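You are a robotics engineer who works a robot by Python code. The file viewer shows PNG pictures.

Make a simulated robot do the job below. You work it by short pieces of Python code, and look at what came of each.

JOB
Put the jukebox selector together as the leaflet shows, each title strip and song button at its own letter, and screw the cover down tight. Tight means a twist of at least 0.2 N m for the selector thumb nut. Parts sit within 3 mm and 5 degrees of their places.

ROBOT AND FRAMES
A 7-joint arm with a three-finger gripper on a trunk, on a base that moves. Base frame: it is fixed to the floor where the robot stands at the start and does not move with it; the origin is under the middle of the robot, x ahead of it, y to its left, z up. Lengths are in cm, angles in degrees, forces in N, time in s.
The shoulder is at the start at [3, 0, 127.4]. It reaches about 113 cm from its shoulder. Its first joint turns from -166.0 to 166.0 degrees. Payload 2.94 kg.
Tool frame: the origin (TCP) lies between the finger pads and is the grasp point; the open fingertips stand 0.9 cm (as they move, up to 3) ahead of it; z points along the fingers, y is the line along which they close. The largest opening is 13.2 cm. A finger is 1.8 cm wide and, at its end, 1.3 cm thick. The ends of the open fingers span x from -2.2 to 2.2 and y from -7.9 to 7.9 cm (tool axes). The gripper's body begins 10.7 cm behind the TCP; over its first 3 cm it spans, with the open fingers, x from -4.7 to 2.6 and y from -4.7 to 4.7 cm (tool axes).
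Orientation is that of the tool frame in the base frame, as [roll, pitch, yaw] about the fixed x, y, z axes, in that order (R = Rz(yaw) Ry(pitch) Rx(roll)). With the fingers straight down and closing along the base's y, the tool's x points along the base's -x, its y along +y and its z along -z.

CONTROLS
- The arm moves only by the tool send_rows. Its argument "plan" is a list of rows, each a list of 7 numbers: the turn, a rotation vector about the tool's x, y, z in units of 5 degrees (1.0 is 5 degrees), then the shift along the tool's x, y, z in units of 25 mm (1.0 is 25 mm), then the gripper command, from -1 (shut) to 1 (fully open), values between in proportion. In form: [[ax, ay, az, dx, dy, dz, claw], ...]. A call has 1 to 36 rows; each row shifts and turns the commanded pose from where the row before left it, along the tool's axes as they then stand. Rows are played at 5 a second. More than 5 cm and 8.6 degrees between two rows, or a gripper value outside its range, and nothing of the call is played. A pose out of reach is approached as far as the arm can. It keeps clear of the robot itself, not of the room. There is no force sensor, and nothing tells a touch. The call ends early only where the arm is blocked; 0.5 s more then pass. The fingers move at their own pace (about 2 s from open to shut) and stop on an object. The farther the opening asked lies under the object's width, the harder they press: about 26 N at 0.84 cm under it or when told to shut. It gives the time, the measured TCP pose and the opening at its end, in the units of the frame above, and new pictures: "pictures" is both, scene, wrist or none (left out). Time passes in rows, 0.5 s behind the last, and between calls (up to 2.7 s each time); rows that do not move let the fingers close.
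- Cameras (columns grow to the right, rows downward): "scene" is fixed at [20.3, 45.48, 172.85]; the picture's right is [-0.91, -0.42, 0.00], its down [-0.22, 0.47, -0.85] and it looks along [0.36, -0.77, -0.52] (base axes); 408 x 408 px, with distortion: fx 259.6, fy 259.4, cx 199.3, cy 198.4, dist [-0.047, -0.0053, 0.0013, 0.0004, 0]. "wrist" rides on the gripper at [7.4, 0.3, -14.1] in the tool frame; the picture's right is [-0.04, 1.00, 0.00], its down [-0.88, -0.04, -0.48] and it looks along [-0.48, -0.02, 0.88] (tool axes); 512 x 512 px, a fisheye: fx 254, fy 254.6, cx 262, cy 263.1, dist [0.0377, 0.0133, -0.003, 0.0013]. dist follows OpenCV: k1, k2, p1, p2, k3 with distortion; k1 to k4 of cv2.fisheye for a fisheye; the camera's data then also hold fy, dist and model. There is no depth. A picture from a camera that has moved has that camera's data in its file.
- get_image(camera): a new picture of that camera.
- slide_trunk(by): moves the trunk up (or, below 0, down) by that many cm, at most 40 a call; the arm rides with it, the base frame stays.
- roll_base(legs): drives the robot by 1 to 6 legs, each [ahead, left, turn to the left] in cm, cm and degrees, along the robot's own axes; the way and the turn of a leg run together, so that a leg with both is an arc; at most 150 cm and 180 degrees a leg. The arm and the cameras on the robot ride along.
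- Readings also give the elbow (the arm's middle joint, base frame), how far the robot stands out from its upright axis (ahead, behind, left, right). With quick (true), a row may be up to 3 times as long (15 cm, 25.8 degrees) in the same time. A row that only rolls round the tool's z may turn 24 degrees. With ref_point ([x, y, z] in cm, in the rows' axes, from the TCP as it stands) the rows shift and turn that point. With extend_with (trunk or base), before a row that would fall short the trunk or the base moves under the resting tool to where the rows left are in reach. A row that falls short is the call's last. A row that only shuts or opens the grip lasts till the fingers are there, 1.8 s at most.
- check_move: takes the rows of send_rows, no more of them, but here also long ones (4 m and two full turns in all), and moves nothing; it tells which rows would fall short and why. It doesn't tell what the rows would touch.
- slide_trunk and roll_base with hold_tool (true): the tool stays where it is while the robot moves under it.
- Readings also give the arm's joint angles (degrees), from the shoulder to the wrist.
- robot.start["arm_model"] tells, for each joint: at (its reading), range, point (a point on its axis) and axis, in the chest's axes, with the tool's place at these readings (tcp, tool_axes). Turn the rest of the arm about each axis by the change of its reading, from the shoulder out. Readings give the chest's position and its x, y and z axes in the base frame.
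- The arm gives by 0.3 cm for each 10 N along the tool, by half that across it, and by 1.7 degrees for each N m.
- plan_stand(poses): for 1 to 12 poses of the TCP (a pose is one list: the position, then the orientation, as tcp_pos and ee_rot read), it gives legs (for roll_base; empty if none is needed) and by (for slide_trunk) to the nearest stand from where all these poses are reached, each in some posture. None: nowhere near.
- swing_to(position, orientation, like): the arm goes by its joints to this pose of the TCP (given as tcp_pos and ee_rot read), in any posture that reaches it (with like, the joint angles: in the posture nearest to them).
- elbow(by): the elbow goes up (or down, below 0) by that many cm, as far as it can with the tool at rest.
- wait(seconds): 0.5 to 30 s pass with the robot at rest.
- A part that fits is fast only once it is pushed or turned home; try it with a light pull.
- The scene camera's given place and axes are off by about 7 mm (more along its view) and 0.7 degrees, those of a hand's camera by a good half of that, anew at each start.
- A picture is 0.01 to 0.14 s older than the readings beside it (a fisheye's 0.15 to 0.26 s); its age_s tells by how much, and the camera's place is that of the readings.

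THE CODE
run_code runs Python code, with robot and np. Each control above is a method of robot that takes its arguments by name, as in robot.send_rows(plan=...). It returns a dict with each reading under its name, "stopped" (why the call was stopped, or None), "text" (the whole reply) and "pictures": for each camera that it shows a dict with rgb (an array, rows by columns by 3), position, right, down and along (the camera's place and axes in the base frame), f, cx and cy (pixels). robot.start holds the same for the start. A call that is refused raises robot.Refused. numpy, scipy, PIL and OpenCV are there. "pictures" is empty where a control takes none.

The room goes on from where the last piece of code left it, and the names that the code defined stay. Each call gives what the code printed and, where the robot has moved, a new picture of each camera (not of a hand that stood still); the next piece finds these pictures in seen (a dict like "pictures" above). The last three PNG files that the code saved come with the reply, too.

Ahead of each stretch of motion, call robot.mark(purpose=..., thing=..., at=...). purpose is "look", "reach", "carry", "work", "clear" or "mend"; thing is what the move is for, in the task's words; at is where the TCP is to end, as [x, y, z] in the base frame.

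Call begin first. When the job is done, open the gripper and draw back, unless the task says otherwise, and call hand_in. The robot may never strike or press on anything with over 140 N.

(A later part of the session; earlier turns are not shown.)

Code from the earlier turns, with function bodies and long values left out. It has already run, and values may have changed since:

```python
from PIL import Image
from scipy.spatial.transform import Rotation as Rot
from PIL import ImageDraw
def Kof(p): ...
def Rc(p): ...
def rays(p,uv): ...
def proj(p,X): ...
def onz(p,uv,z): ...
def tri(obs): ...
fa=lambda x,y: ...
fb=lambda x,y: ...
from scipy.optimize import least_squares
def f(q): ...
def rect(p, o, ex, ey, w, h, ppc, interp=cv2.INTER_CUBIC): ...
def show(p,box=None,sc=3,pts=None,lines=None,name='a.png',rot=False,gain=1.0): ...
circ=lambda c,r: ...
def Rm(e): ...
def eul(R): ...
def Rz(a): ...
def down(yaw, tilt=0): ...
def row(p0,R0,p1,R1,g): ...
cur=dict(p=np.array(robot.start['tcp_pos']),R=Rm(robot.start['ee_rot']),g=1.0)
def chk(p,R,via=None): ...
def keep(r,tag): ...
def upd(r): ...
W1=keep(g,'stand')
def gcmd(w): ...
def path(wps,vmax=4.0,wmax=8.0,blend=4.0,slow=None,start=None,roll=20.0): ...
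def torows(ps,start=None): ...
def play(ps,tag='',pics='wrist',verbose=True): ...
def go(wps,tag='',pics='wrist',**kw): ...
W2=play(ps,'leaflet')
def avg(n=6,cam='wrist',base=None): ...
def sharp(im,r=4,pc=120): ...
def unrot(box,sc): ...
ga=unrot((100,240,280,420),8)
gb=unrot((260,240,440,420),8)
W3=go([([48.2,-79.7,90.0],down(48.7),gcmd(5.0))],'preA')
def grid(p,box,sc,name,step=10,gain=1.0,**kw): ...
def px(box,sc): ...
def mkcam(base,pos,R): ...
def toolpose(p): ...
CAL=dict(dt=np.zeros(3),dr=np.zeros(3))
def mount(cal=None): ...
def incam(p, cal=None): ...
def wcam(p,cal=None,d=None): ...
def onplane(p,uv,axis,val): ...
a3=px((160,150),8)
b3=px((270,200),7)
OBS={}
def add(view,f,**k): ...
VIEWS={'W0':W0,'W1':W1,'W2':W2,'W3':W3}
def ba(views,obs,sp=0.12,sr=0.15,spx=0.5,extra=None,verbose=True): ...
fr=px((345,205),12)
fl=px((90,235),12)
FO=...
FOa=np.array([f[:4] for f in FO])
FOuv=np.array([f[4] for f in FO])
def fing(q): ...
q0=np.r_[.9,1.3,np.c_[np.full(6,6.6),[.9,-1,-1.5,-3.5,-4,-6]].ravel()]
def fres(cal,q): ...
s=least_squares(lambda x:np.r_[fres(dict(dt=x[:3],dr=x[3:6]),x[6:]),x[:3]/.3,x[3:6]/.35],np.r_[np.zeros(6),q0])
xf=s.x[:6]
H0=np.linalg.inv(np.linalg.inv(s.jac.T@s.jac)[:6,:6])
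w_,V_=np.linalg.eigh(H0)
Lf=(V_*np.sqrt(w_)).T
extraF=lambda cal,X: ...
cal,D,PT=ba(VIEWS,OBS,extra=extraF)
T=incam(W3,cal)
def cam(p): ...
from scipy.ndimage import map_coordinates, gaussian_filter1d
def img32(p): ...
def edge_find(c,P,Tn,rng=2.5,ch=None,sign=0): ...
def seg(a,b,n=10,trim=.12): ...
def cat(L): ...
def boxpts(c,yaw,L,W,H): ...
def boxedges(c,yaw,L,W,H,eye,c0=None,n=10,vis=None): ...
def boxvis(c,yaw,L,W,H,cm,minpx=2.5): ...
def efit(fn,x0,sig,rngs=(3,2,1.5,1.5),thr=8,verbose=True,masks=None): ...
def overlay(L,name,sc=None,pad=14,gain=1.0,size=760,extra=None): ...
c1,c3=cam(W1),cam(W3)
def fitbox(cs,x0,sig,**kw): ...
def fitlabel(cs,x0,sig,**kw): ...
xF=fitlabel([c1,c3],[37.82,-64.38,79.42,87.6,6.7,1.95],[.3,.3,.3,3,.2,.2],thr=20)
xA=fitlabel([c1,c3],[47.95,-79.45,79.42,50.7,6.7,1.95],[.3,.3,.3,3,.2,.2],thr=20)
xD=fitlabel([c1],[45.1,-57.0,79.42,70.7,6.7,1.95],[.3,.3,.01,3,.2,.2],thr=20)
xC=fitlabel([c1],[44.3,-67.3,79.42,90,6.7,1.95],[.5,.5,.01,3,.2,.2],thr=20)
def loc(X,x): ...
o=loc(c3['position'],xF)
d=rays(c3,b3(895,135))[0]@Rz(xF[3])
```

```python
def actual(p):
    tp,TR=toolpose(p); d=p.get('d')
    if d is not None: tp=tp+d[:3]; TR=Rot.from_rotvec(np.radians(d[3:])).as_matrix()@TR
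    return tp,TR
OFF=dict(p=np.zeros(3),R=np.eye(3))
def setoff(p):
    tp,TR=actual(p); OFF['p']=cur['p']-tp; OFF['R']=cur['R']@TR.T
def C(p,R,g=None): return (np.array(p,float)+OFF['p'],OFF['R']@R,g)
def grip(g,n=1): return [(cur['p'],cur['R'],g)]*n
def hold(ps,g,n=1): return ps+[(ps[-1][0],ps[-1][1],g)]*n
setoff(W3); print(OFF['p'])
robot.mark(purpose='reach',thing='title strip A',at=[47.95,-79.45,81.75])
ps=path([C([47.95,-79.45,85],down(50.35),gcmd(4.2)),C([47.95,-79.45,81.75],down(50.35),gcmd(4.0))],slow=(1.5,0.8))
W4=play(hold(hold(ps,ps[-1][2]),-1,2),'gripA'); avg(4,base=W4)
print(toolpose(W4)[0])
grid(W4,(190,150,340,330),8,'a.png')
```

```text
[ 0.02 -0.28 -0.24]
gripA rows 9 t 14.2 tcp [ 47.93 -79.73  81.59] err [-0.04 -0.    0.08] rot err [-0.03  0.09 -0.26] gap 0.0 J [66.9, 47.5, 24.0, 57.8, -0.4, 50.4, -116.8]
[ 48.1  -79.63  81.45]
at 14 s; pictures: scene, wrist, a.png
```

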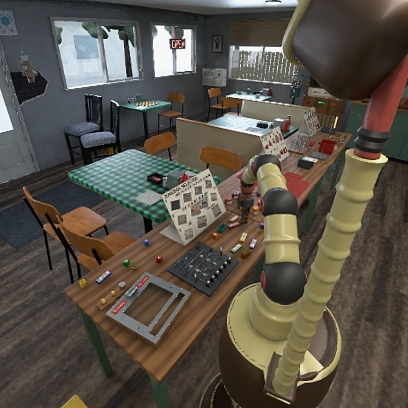

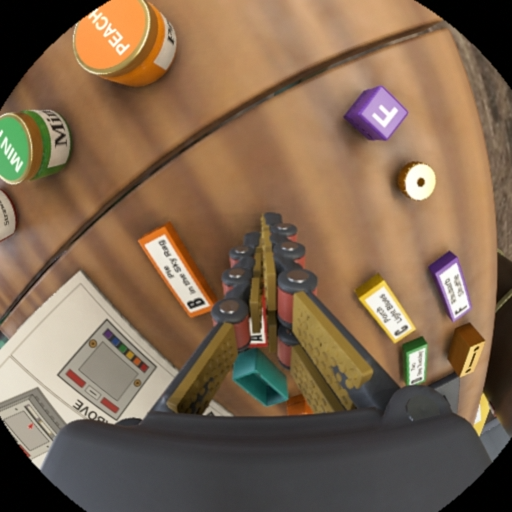

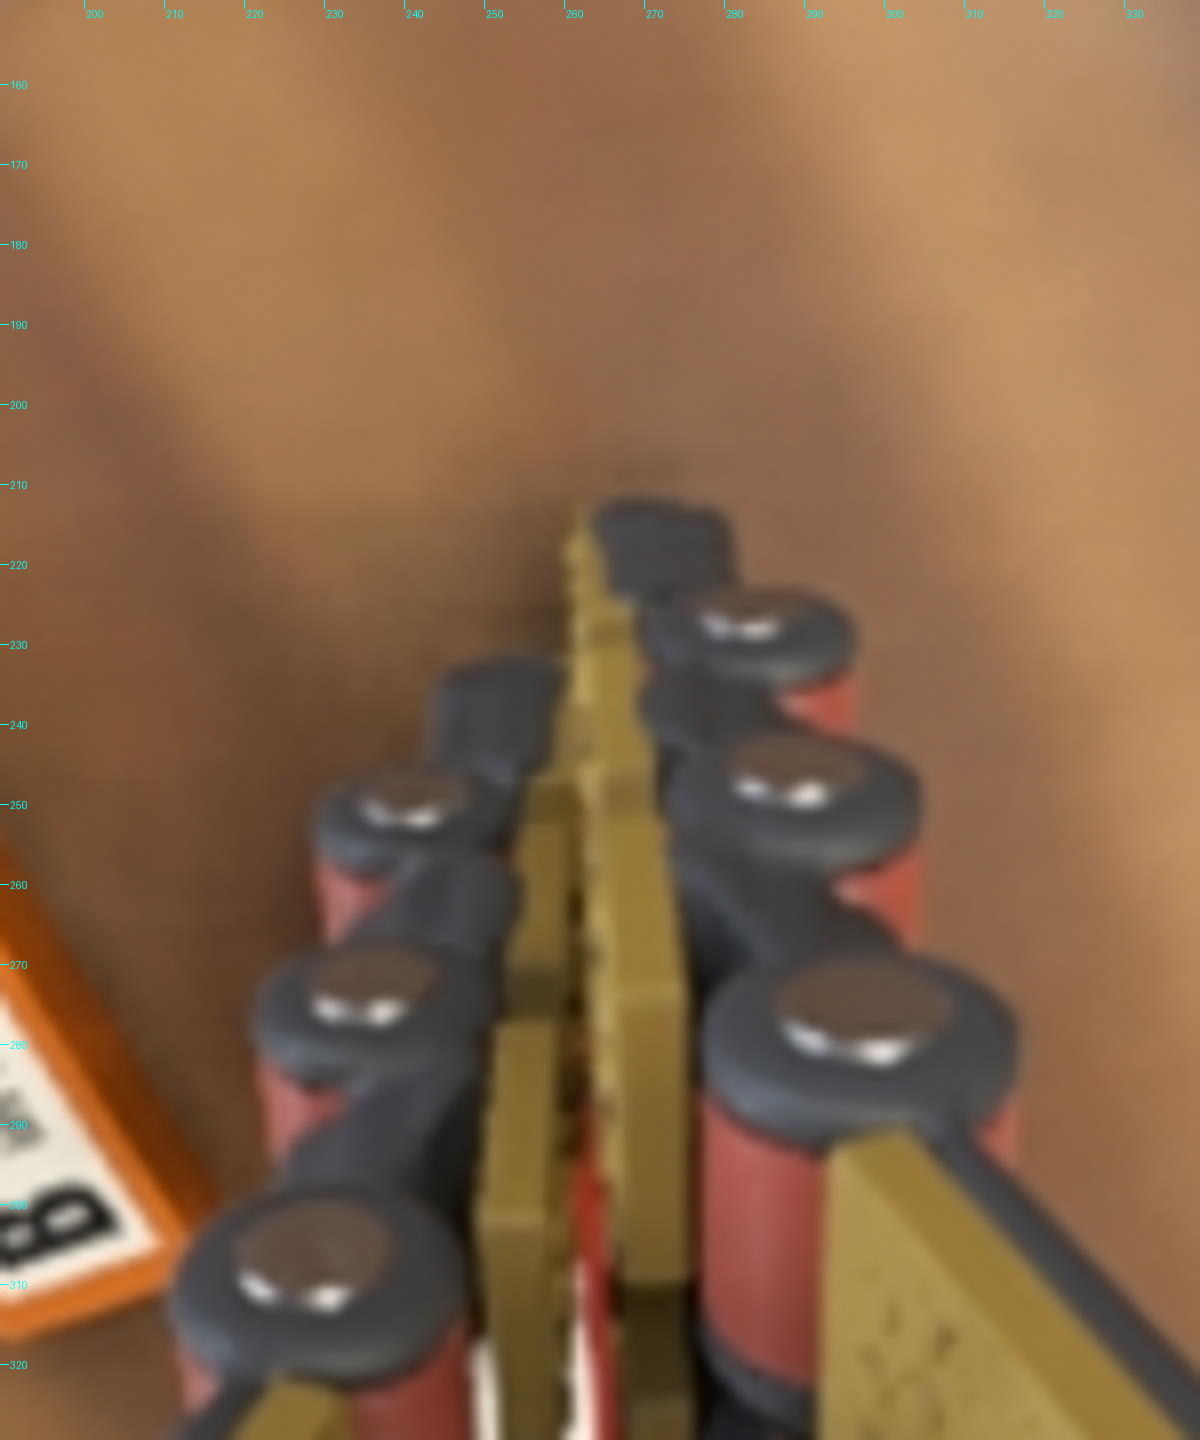

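```python
c4=cam(W4)
top,bot=boxpts(xA[:3],xA[3],7.6,2.5,1.2)
grid(c4,(190,170,340,420),6,'a.png',lines=[(np.r_[top,top[:1]],'cyan')])
S=avg(6,'scene'); show(S,(205,170,285,250),14,name='b.png')
print(onz(c4,[(258,340),(258,347),(265,295)],79.43))
T=incam(W4); a4=px((190,150),8)
print(onplane(T,[a4(580,505)],0,2.17),onplane(T,[a4(570,660)],0,0.87))
```

```text
[[ 54.3  -73.44  79.43]
 [ 54.9  -72.79  79.43]
 [ 50.66 -76.59  79.43]]
[[2.17 0.01 2.73]] [[ 0.87 -0.12  2.51]]
at 14 s; pictures: a.png, b.png
```

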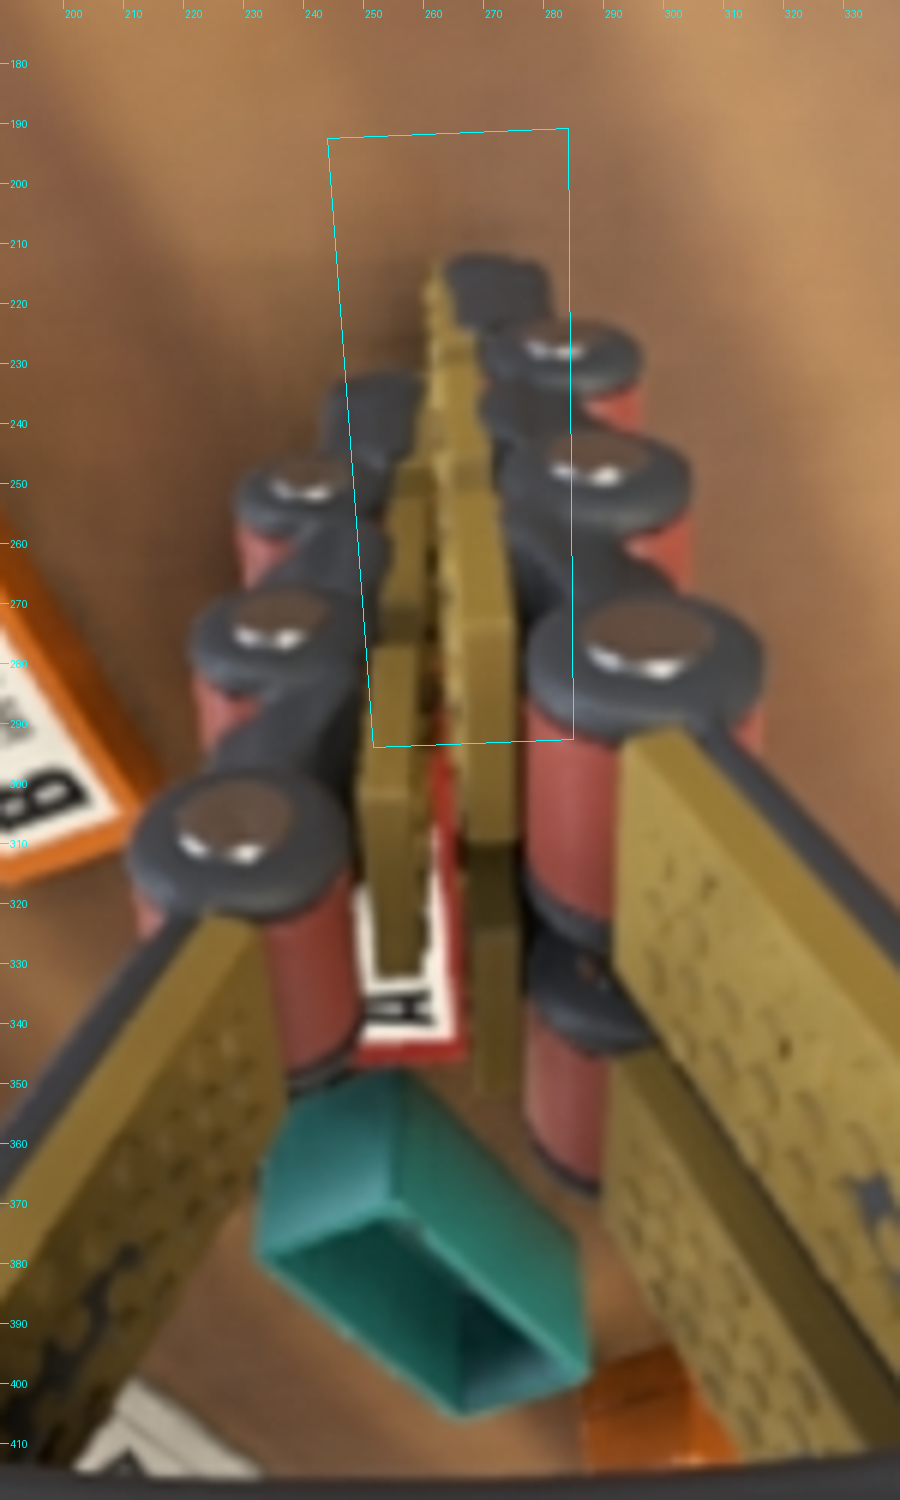

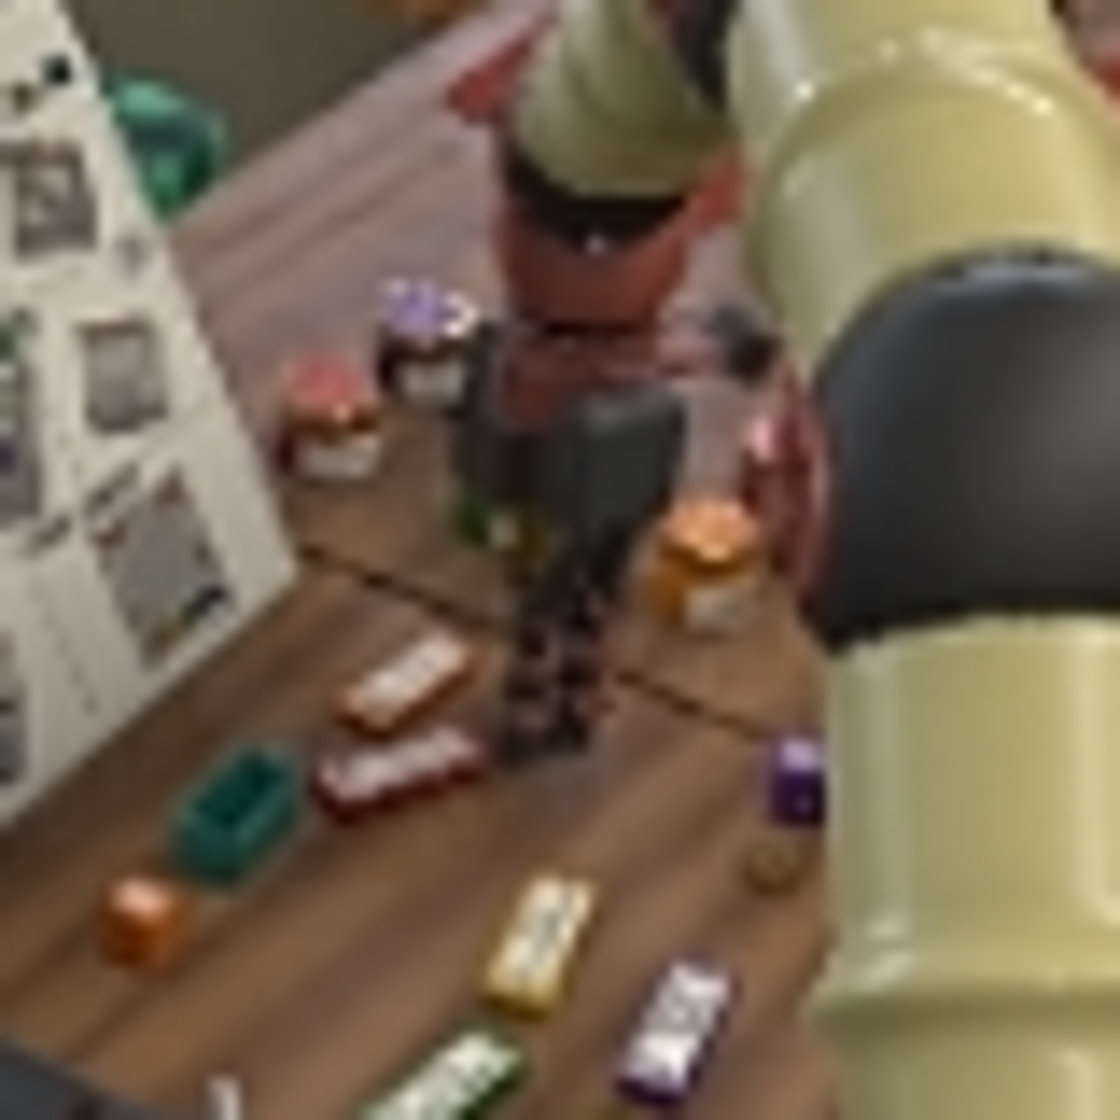

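```python
print('B',end=' '); xB4=fitlabel([c4],[54.43,-81.94,79.43,72.6,6.7,2.0],[.3,.3,.3,3,.01,.01],thr=20,rngs=(4,3,2,1.5))
print('F',end=' '); xF4=fitlabel([c4],[37.88,-64.32,79.43,87.8,6.7,2.0],[.3,.3,.3,3,.01,.01],thr=20,rngs=(4,3,2,1.5))
a5=px((190,170),6)
print('teal',tri([(c3,a3(668,1335)),(c4,a5(256,1255))]),tri([(c3,a3(668,1335)),(c1,ga(600,290))]))
grid(c4,(125,215,225,325),12,'a.png'); grid(c4,(345,240,495,395),9,'b.png')
for r_ in torows(ps,dict(p=[48.2,-79.7,90],R=down(48.7))): print(np.round(r_,2))
```

```text
B fit [ 54.61 -82.11  79.17  71.42   6.7    1.99] sd [0.03 0.01 0.04 0.24 0.01 0.01] n 56 med px 0.09
F fit [ 37.9  -64.49  79.33  87.88   6.7    1.99] sd [0.02 0.07 0.05 0.29 0.01 0.01] n 56 med px 0.08
teal (array([ 58.81, -71.91,  80.58]), [array([-1.1, -0.1]), array([1.5, 0.2])]) (array([ 58.08, -72.33,  81.47]), [array([ 0. , -0.3]), array([0.1, 0.2])])
[-0.01  0.02 -0.09  0.02  0.02  0.6  -0.28]
[-0.01  0.03 -0.16  0.03  0.03  1.   -0.33]
[-0.01  0.02 -0.08  0.01  0.01  0.78 -0.37]
[ 0.    0.    0.   -0.    0.    0.44 -0.38]
[ 0.    0.    0.   -0.   -0.    0.29 -0.39]
[ 0.    0.    0.   -0.   -0.    0.29 -0.39]
at 14 s; pictures: a.png, b.png
```

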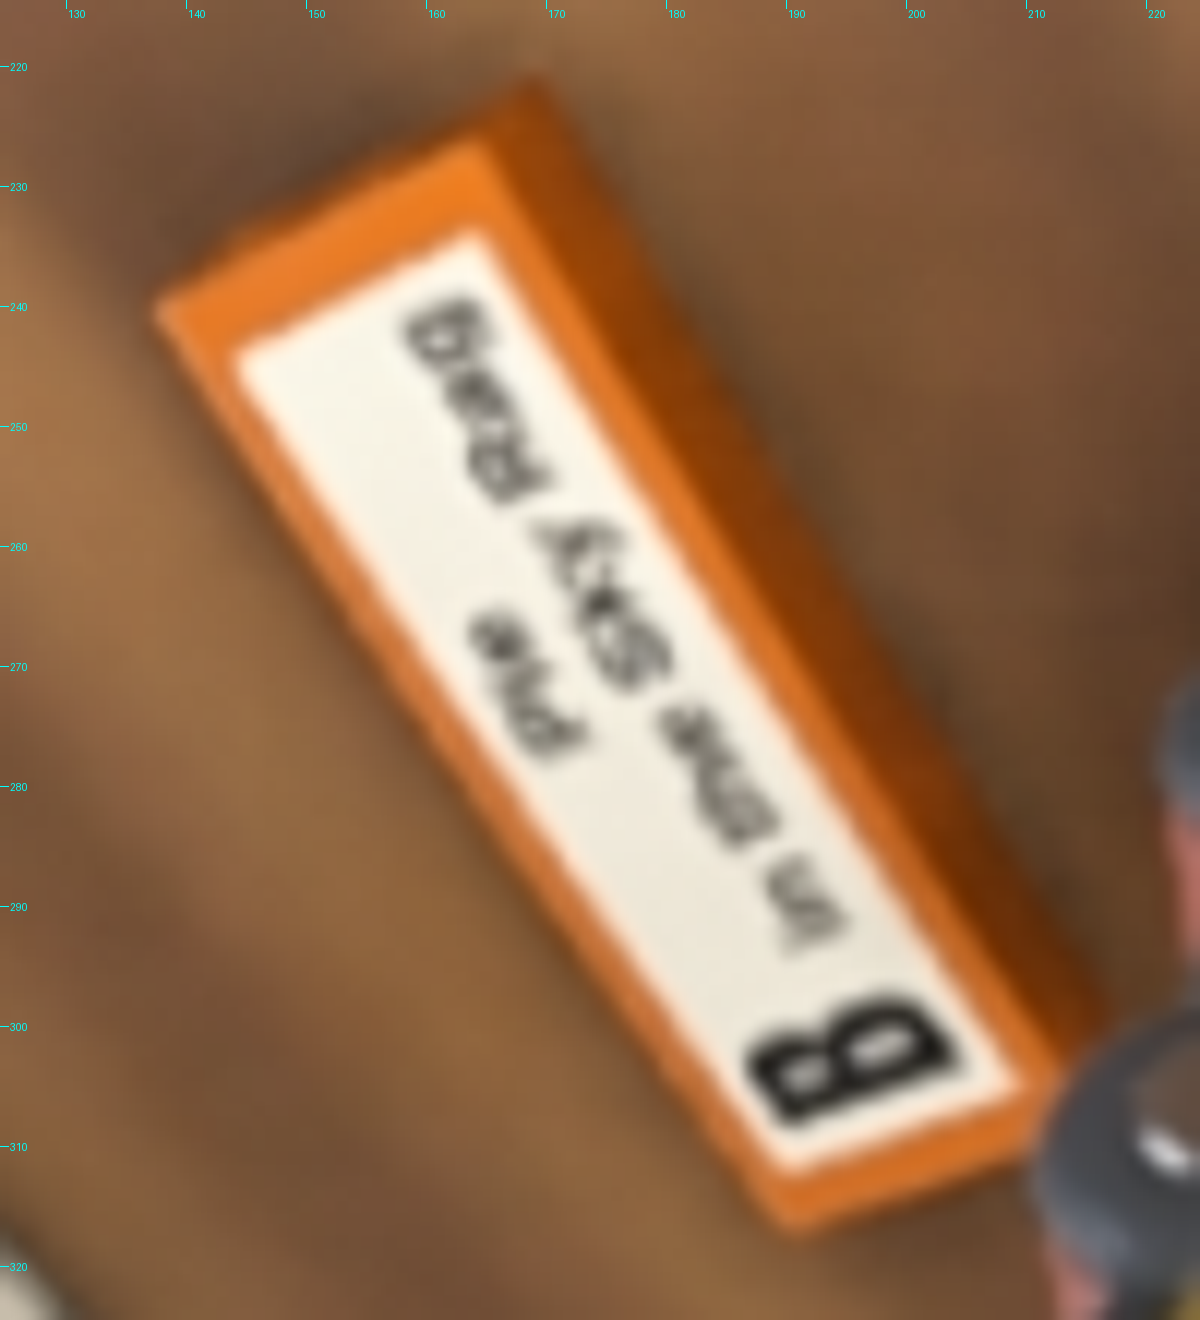

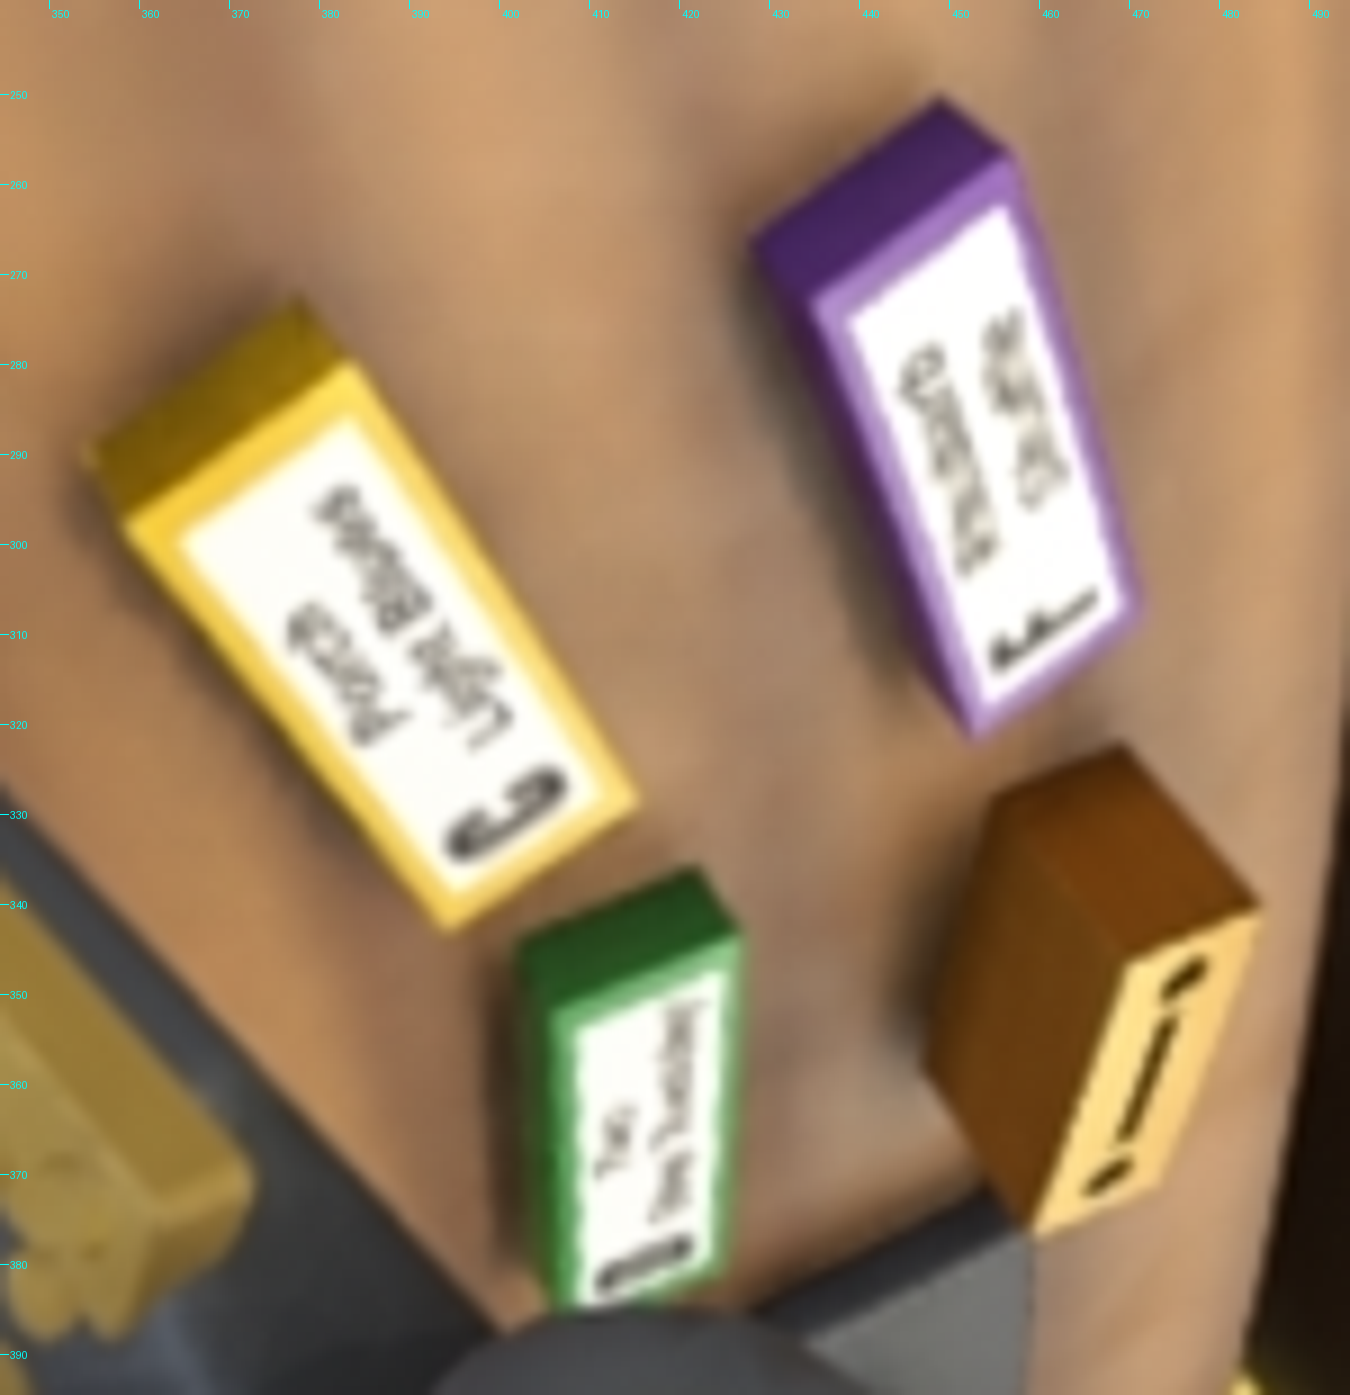

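```python
VIEWS['W4']=W4
a6=px((125,215),12); b6=px((345,240),9)
add('W4',a6,B_FR=(232,355),B_NR=(478,226),B_NL=(1026,1088),B_FL=(788,1177))
add('W4',b6,F_FR=(848,320),F_NR=(1003,203),F_NL=(1123,606),F_FL=(986,712),D_FR=(574,1032),D_NR=(724,966),C_FR=(176,541),C_NR=(345,418),C_NL=(600,792),C_FL=(455,893),hR=(1184,978),hL=(1107,1178))
add('W1',ga,C_FL=(249,801),C_FR=(618,797),C_NR=(634,893),C_NL=(254,898),B_FL=(906,422),B_NL=(890,475))
def extra2(cal,X):
    z=np.array([X[n][2] for n in X if n[1]=='_']); return np.r_[extraF(cal,X),(z-z.mean())/0.04,(X['pFR'][2]-X['pNR'][2])/0.05]
for v in VIEWS: VIEWS[v].pop('d',None)
cal,D,PT=ba(VIEWS,OBS,extra=extra2,spx=0.6)
CAL.update(cal)
for v in VIEWS: VIEWS[v]['d']=D[v]
c1,c3,c4=cam(W1),cam(W3),cam(W4)
zt=PT['F_FR'][2]
for f_,t,b in ((a6,(478,138),(537,68)),(b6,(812,303),(747,243)),(b6,(1018,153),(940,92)),(b6,(122,528),(80,455)),(b6,(352,360),(298,292))):
    X=onz(c4,f_(*t),zt)[0]; s_=least_squares(lambda h:proj(c4,X-[0,0,h[0]])[0]-f_(*b),[1.]); print(s_.x,s_.fun)
print(actual(W4)[0])
```

```text
cal {'dt': array([-0.19, -0.05,  0.53]), 'dr': array([ 0.25, -0.13, -0.11])} sd [0.07 0.03 0.13 0.1  0.14 0.08] cost 37.961187236449895
W0 [-0.07  0.02 -0.05  0.07  0.05  0.06]
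W1 [ 0.01 -0.01  0.14 -0.09  0.03 -0.03]
W2 [ 0.06 -0.1  -0.05 -0.09 -0.04 -0.  ]
W3 [ 0.01  0.03 -0.11  0.01 -0.06 -0.03]
W4 [-0.02  0.06  0.08  0.01  0.02  0.04]
A_FR [ 46.59 -82.72  79.32] {'W3': [0.3, -0.1], 'W1': [-0.4, 0.9]}
A_NR [ 45.09 -81.41  79.32] {'W3': [0.3, 0.5], 'W1': [-1.9, 0.2]}
A_FL [ 50.87 -77.61  79.35] {'W3': [-0.2, -0.5], 'W1': [1.1, 0.1]}
A_NL [ 49.31 -76.33  79.35] {'W3': [-0.3, -0.1], 'W1': [0.6, -0.6]}
B_FR [ 54.36 -85.54  79.34] {'W3': [-0.1, -0.4], 'W1': [0.3, -0.3], 'W4': [-0.0, 0.2]}
B_NR [ 52.52 -84.92  79.32] {'W3': [-0.1, 0.1], 'W1': [-1.2, -0.1], 'W4': [0.1, 0.3]}
F_FR [ 38.69 -67.81  79.35] {'W3': [-0.3, 1.2], 'W1': [-0.1, -0.7], 'W4': [-0.0, -0.4]}
F_NR [ 36.73 -67.66  79.33] {'W3': [-0.2, -0.1], 'W1': [0.2, 0.4], 'W4': [0.3, -0.1]}
F_FL [ 38.95 -61.08  79.34] {'W3': [-0.3, 1.1], 'W1': [-0.2, -0.6], 'W4': [0.0, -0.4]}
F_NL [ 36.98 -61.    79.32] {'W3': [0.3, -0.3], 'W1': [-0.1, 0.3], 'W4': [-0.0, 0.2]}
D_FR [ 44.95 -60.43  79.35] {'W3': [0.0, 0.0], 'W1': [0.1, -0.3], 'W4': [-0.2, -0.0]}
D_NR [ 43.05 -59.82  79.34] {'W3': [0.0, -0.3], 'W1': [0.2, 0.1], 'W4': [-0.1, 0.0]}
D_NL [ 45.26 -53.54  79.33] {'W3': [0.2, -0.4], 'W1': [0.1, 0.5]}
hR [ 38.29 -56.33  81.21] {'W3': [0.0, -0.1], 'W1': [-0.1, -0.1], 'W0': [0.0, -0.0], 'W4': [-0.0, 0.2]}
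hL [ 40.05 -52.67  81.19] {'W3': [0.1, 0.0], 'W1': [0.1, 0.2], 'W0': [-0.1, -0.3], 'W4': [-0.0, -0.1]}
btnB [ 58.88 -61.04  80.82] {'W3': [0.0, -0.0], 'W1': [-0.2, -0.2], 'W0': [0.2, 0.3]}
pFR [ 65.2  -53.5   79.18] {'W3': [0.1, 0.7], 'W1': [-0.1, -0.4], 'W0': [-0.3, -0.1]}
pNR [ 40.88 -48.46  79.19] {'W3': [-0.3, -0.8], 'W1': [0.9, 0.8], 'W0': [-0.5, -0.6]}
sockC [ 63.37 -47.92  80.04] {'W3': [0.0, 0.2], 'W1': [-0.2, -0.7], 'W0': [0.1, 0.7]}
lBR [ 61.73 -88.58  78.82] {'W1': [-0.1, 0.6], 'W0': [-0.1, -0.7], 'W2': [0.1, 0.2], 'W3': [0.2, -0.2]}
nutR [ 64.78 -83.74  81.78] {'W1': [-0.1, 0.1], 'W0': [0.2, 0.1], 'W2': [0.0, -0.2], 'W3': [-0.1, 0.0]}
nutL [ 66.08 -78.02  81.77] {'W1': [-0.0, -0.0], 'W0': [0.3, -0.0], 'W2': [-0.1, 0.0]}
lBL [ 71.08 -47.59  78.42] {'W1': [-0.1, 0.2], 'W0': [0.5, 0.1], 'W2': [-0.3, -0.0], 'W3': [0.4, -0.0]}
B_NL [ 54.64 -78.6   79.33] {'W4': [0.0, 0.1], 'W1': [-0.2, 0.1]}
B_FL [ 56.46 -79.24  79.35] {'W4': [-0.2, -0.4], 'W1': [1.3, -0.0]}
C_FR [ 45.16 -70.62  79.35] {'W4': [-0.2, 0.1], 'W1': [0.1, -0.5]}
C_NR [ 43.24 -70.6   79.31] {'W4': [0.3, -0.1], 'W1': [-0.2, 0.9]}
C_NL [ 43.18 -63.95  79.31] {'W4': [0.4, 0.2], 'W1': [-0.4, 0.4]}
C_FL [ 45.12 -63.97  79.34] {'W4': [-0.2, 0.3], 'W1': [-0.1, -0.8]}
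[1.14] [0.45 0.45]
[1.18] [ 0.14 -0.15]
[1.3] [-0.04  0.05]
[1.19] [ 0.36 -0.19]
[1.22] [ 0.28 -0.21]
[ 48.08 -79.58  81.54]
at 14 s; pictures: none, as the robot has not moved
```

```python
ZT=78.12; ZS=79.33
q=onz(c4,[a5(467,1058),a5(358,1060),a5(449,800),a5(454,1038),a5(438,850)],ZS); print(q)
d=q[3]-q[4]; yawA=np.degrees(np.arctan2(d[1],d[0])); d=q[0]-q[1]; print(yawA,np.degrees(np.arctan2(d[1],d[0]))-90)
yawA=52; cA=q[0]+Rz(yawA)@[-3.8,-1.25,0]; print(cA)
robot.mark(purpose='mend',thing='title strip A',at=[float(cA[0])+.6,float(cA[1])+.8,81.4])
OFF['p']=np.array([-0.03,-0.2,-0.1])
h=cA+Rz(yawA)@[0.9,0,0]; h[2]=85.5
W5=go([(cur['p']+[0,0,3.0],None,-1),C(h,down(yawA),gcmd(3.8))],'overA',blend=1.5); avg(4,base=W5)
grid(cam(W5),(150,160,350,360),7,'a.png')
```

```text
[[ 54.28 -72.16  79.33]
 [ 55.51 -73.2   79.33]
 [ 51.25 -75.93  79.33]
 [ 54.13 -72.61  79.33]
 [ 51.91 -75.41  79.33]]
51.59112187188597 49.7406115299045
[ 52.92 -75.92  79.33]
overA rows 5 t 15.7 tcp [ 53.58 -75.34  85.42] err [0.13 0.07 0.02] rot err [ 0.12 -0.03 -0.01] gap 3.77 J [61.6, 42.2, 24.5, 61.7, -0.2, 51.4, -113.5]
at 16 s; pictures: scene, wrist, a.png
```

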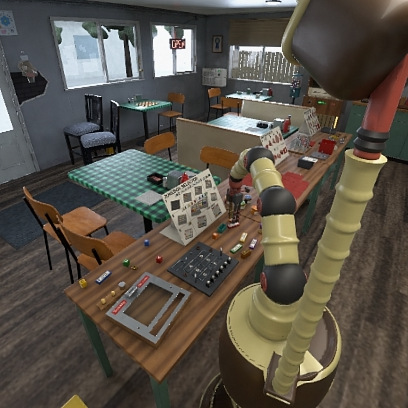

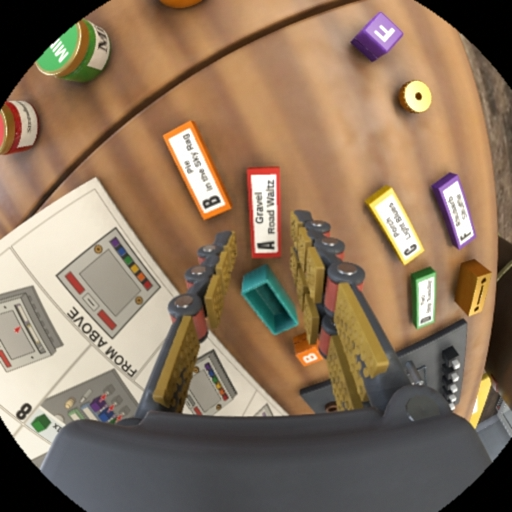

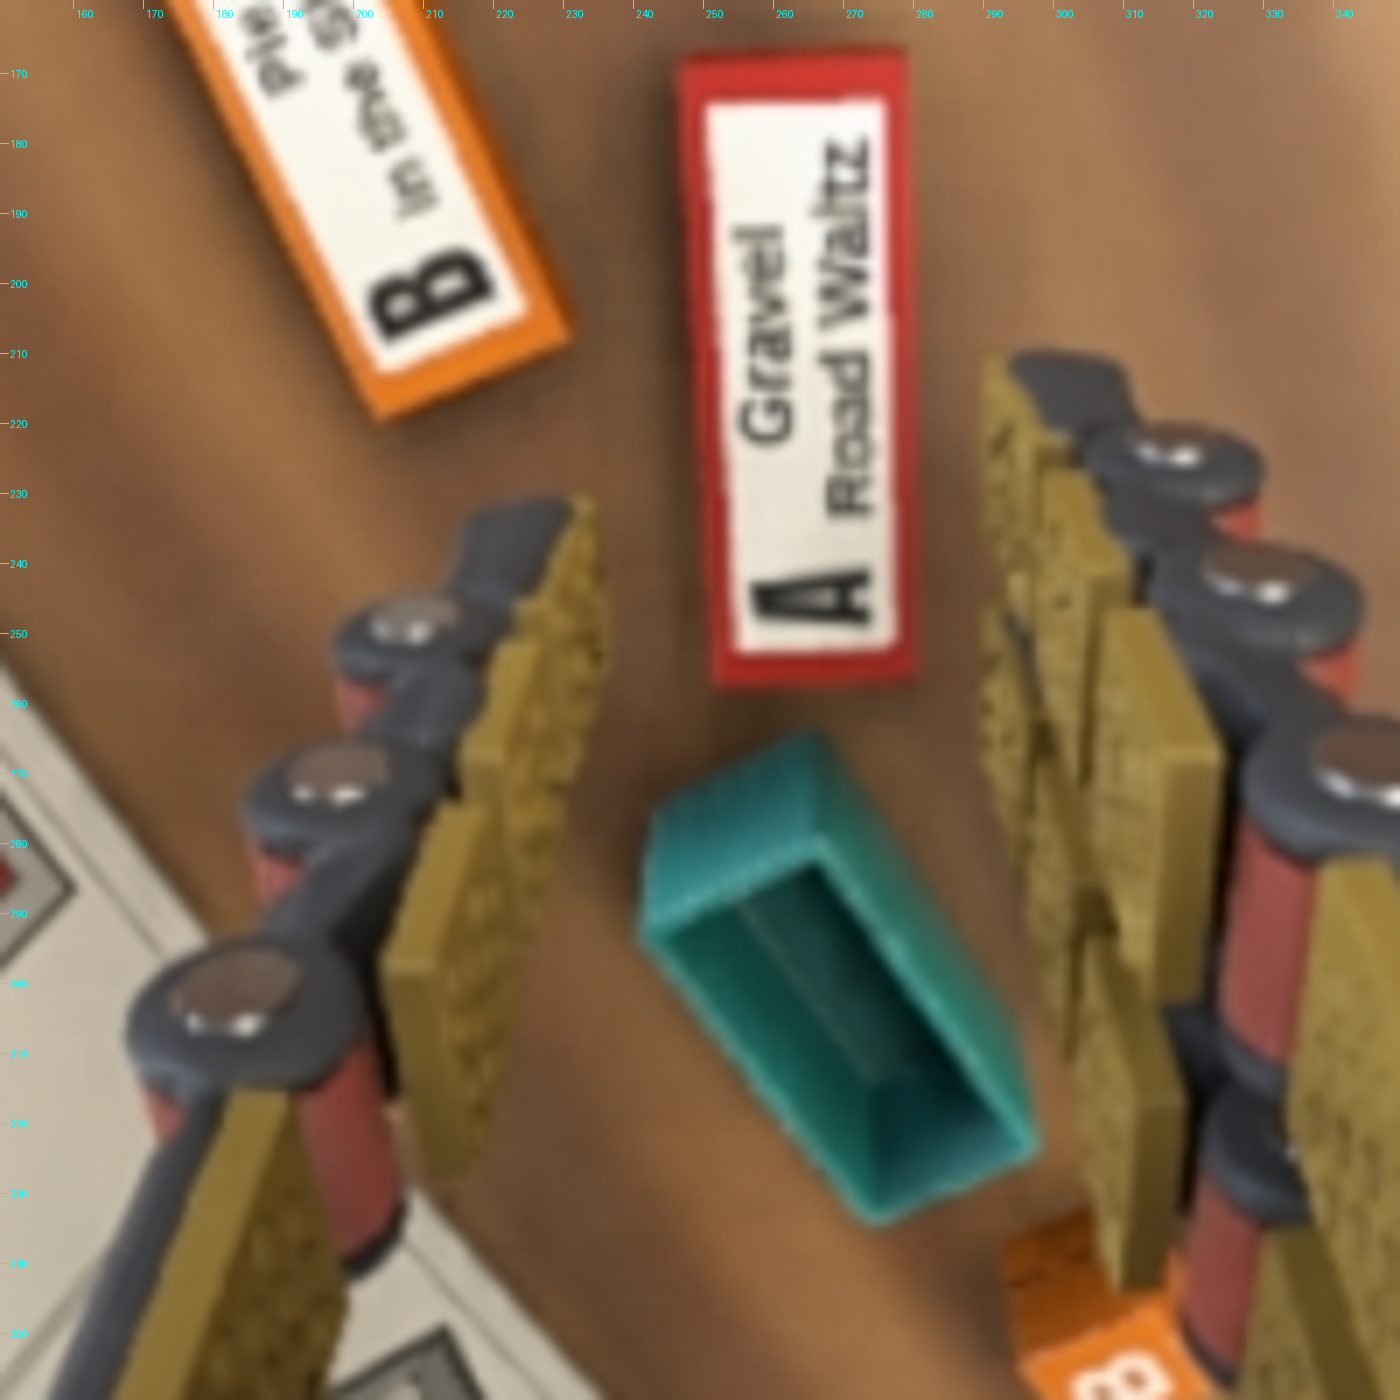

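```python
LL,LW=6.68,1.98
c5=cam(W5)
def fl_(c,x0,sz=.3,**kw): return fitlabel([c],list(x0[:4])+[LL,LW],[.4,.4,sz,3,.005,.02],thr=20,rngs=kw.get('rngs',(4,3,2,1.5)))
xA=fl_(c5,[52.92,-75.92,79.33,52]); xB5=fl_(c5,[54.5,-82.07,79.33,71.4]); xF5=fl_(c5,[37.84,-64.39,79.33,87.8])
print(loc(boxpts(xB5[:3],xB5[3],7.6,2.5,1.2)[0],xA))
print(toolpose(W5)[0],eul(toolpose(W5)[1]),cur['p'],eul(cur['R']))
a7=px((150,160),7); T=incam(W5)
print(onplane(T,[a7(986,352)],0,2.17),onplane(T,[a7(592,496)],0,0.87),onplane(T,[a7(1040,349),a7(1120,360)],0,2.2),onplane(T,[a7(545,495),a7(470,512)],0,0.9))
```

```text
fit [ 53.02 -75.82  79.29  51.66   6.68   1.96] sd [0.01 0.01 0.04 0.23 0.   0.01] n 56 med px 0.12
fit [ 54.68 -82.07  79.21  71.34   6.68   1.96] sd [0.01 0.01 0.04 0.22 0.   0.01] n 56 med px 0.04
fit [ 38.1  -64.4   79.37  87.81   6.68   1.98] sd [0.03 0.04 0.06 0.31 0.   0.01] n 56 med px 0.04
[[-0.72 -2.73 -0.09]
 [-7.87 -5.29 -0.09]
 [-7.03 -7.64 -0.09]
 [ 0.13 -5.08 -0.09]]
[ 53.72 -75.22  85.43] [ 179.89   -0.11 -128.19] [ 53.45 -75.41  85.4 ] [ 179.85   -0.31 -127.99]
[[2.17 1.96 3.23]] [[ 0.87 -2.    3.06]] [[2.2  2.49 3.19]
 [2.2  3.21 2.77]] [[ 0.9  -2.48  3.07]
 [ 0.9  -3.19  2.7 ]]
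at 16 s; pictures: none, as the robot has not moved
```

```python
setoff(W5)
h=xA[:3]+Rz(xA[3])@[0.9,0,0]; h[2]=81.35
robot.mark(purpose='mend',thing='title strip A',at=h.tolist())
ps=path([C(h,down(xA[3]),cur['g'])],slow=(1.5,0.8))
W6=play(hold(hold(ps,ps[-1][2]),gcmd(2.1),2),'gripA'); avg(4,base=W6)
print(toolpose(W6)[0])
grid(cam(W6),(190,170,340,330),8,'a.png')
```

```text
gripA rows 7 t 18.2 tcp [ 53.37 -75.23  81.45] err [0.07 0.07 0.13] rot err [0.18 0.06 0.14] gap 2.52 J [61.6, 45.0, 25.5, 60.7, -0.2, 48.6, -113.6]
[ 53.43 -75.14  81.45]
at 18 s; pictures: scene, wrist, a.png
```

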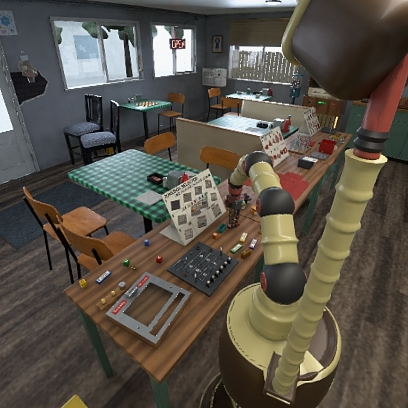

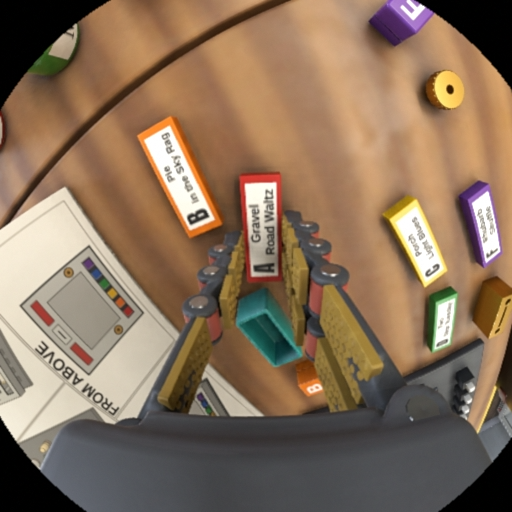

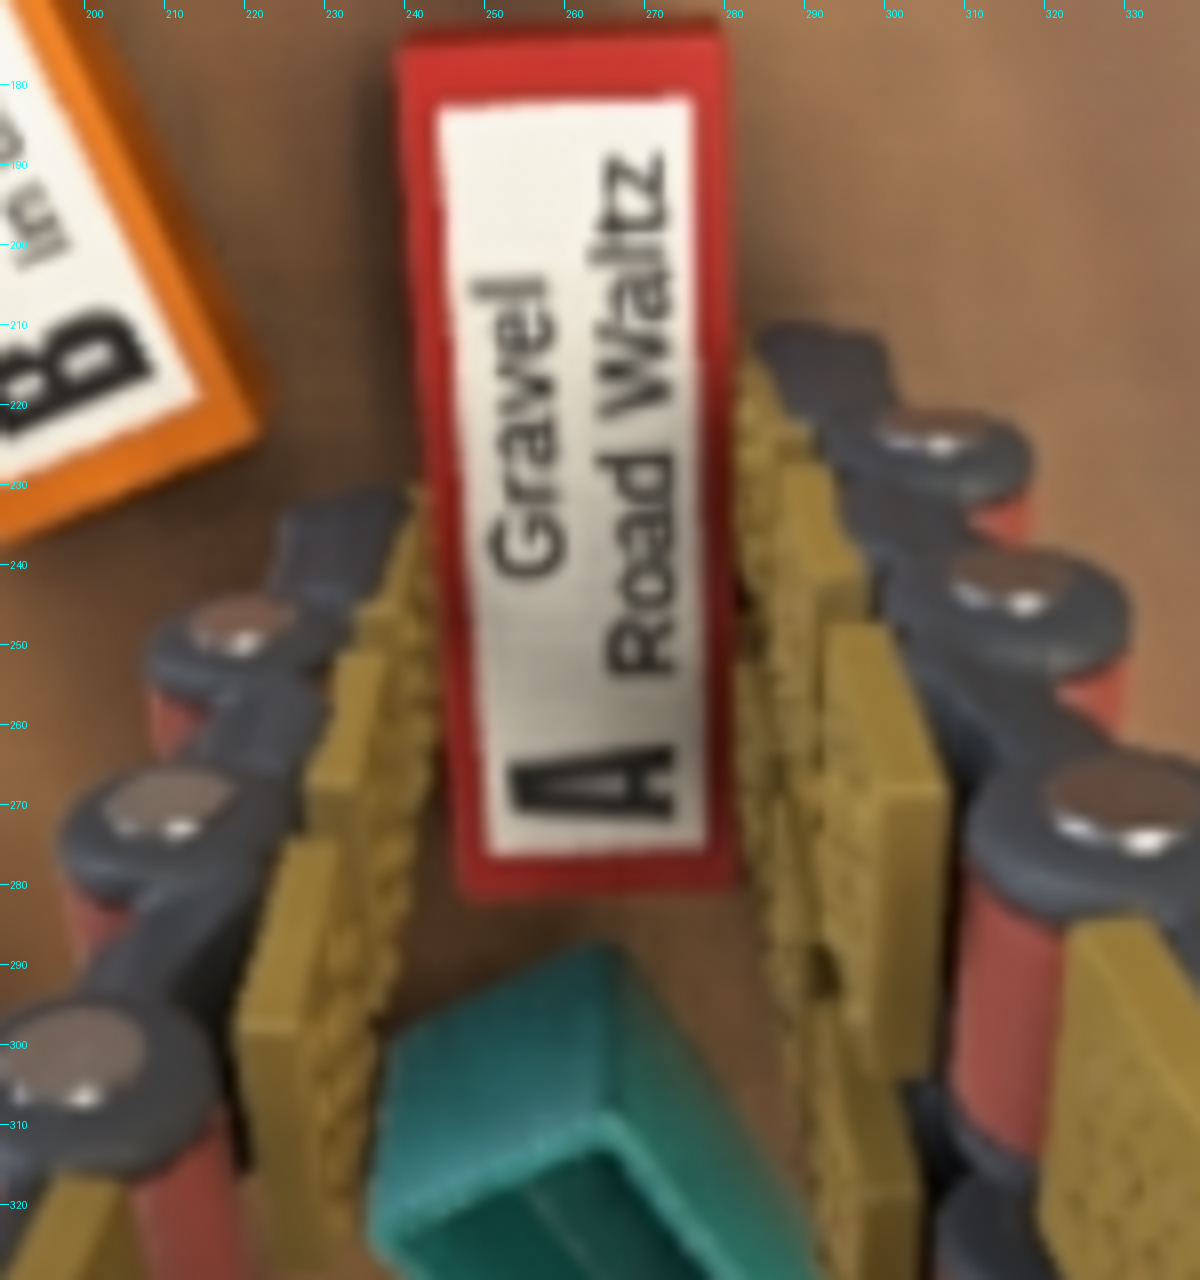

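```python
def inhand_strip(p,x0=0.0,free=True):
    T=incam(p)
    def fn(x):
        P,Tn=boxedges([0,0,0],0,LL,LW,0,None,n=14); R=Rm([x[4],x[5],x[3]])
        return [(T,P@R.T+x[:3],Tn@R.T)]
    return efit(fn,[x0,0,2.1,0,0,0],[.5,.3,.4,3,2,2 if free else .3],thr=15,rngs=(5,3,2,1.5))
ih=inhand_strip(W6,0.9)
robot.mark(purpose='carry',thing='title strip A',at=[62.2,-33.2,82.5])
OFF['p']=np.array([-0.1,-0.1,-0.1])
W7=go([(cur['p']+[0,0,7.5],None,None),C([62.2,-33.2,88.0],down(78.3))],'hoverA',blend=4); avg(6,base=W7)
ih=inhand_strip(W7,0.9)
show(W7,None,3,name='a.png',gain=1.3)
```

```text
fit [ 0.95 -0.02  2.27 -0.19  0.59 -2.07] sd [0.02 0.01 0.07 0.19 1.39 0.78] n 56 med px 0.12
hoverA rows 15 t 22.2 tcp [ 61.99 -33.09  88.33] err [-0.11  0.21  0.43] rot err [ 0.07  0.05 -0.2 ] gap 2.52 J [26.9, 7.8, 39.1, 100.6, -0.1, 32.4, -105.3]
fit [ 0.95 -0.02  2.28 -0.16  0.75 -2.14] sd [0.02 0.01 0.07 0.19 1.39 0.78] n 56 med px 0.11
at 22 s; pictures: scene, wrist, a.png
```

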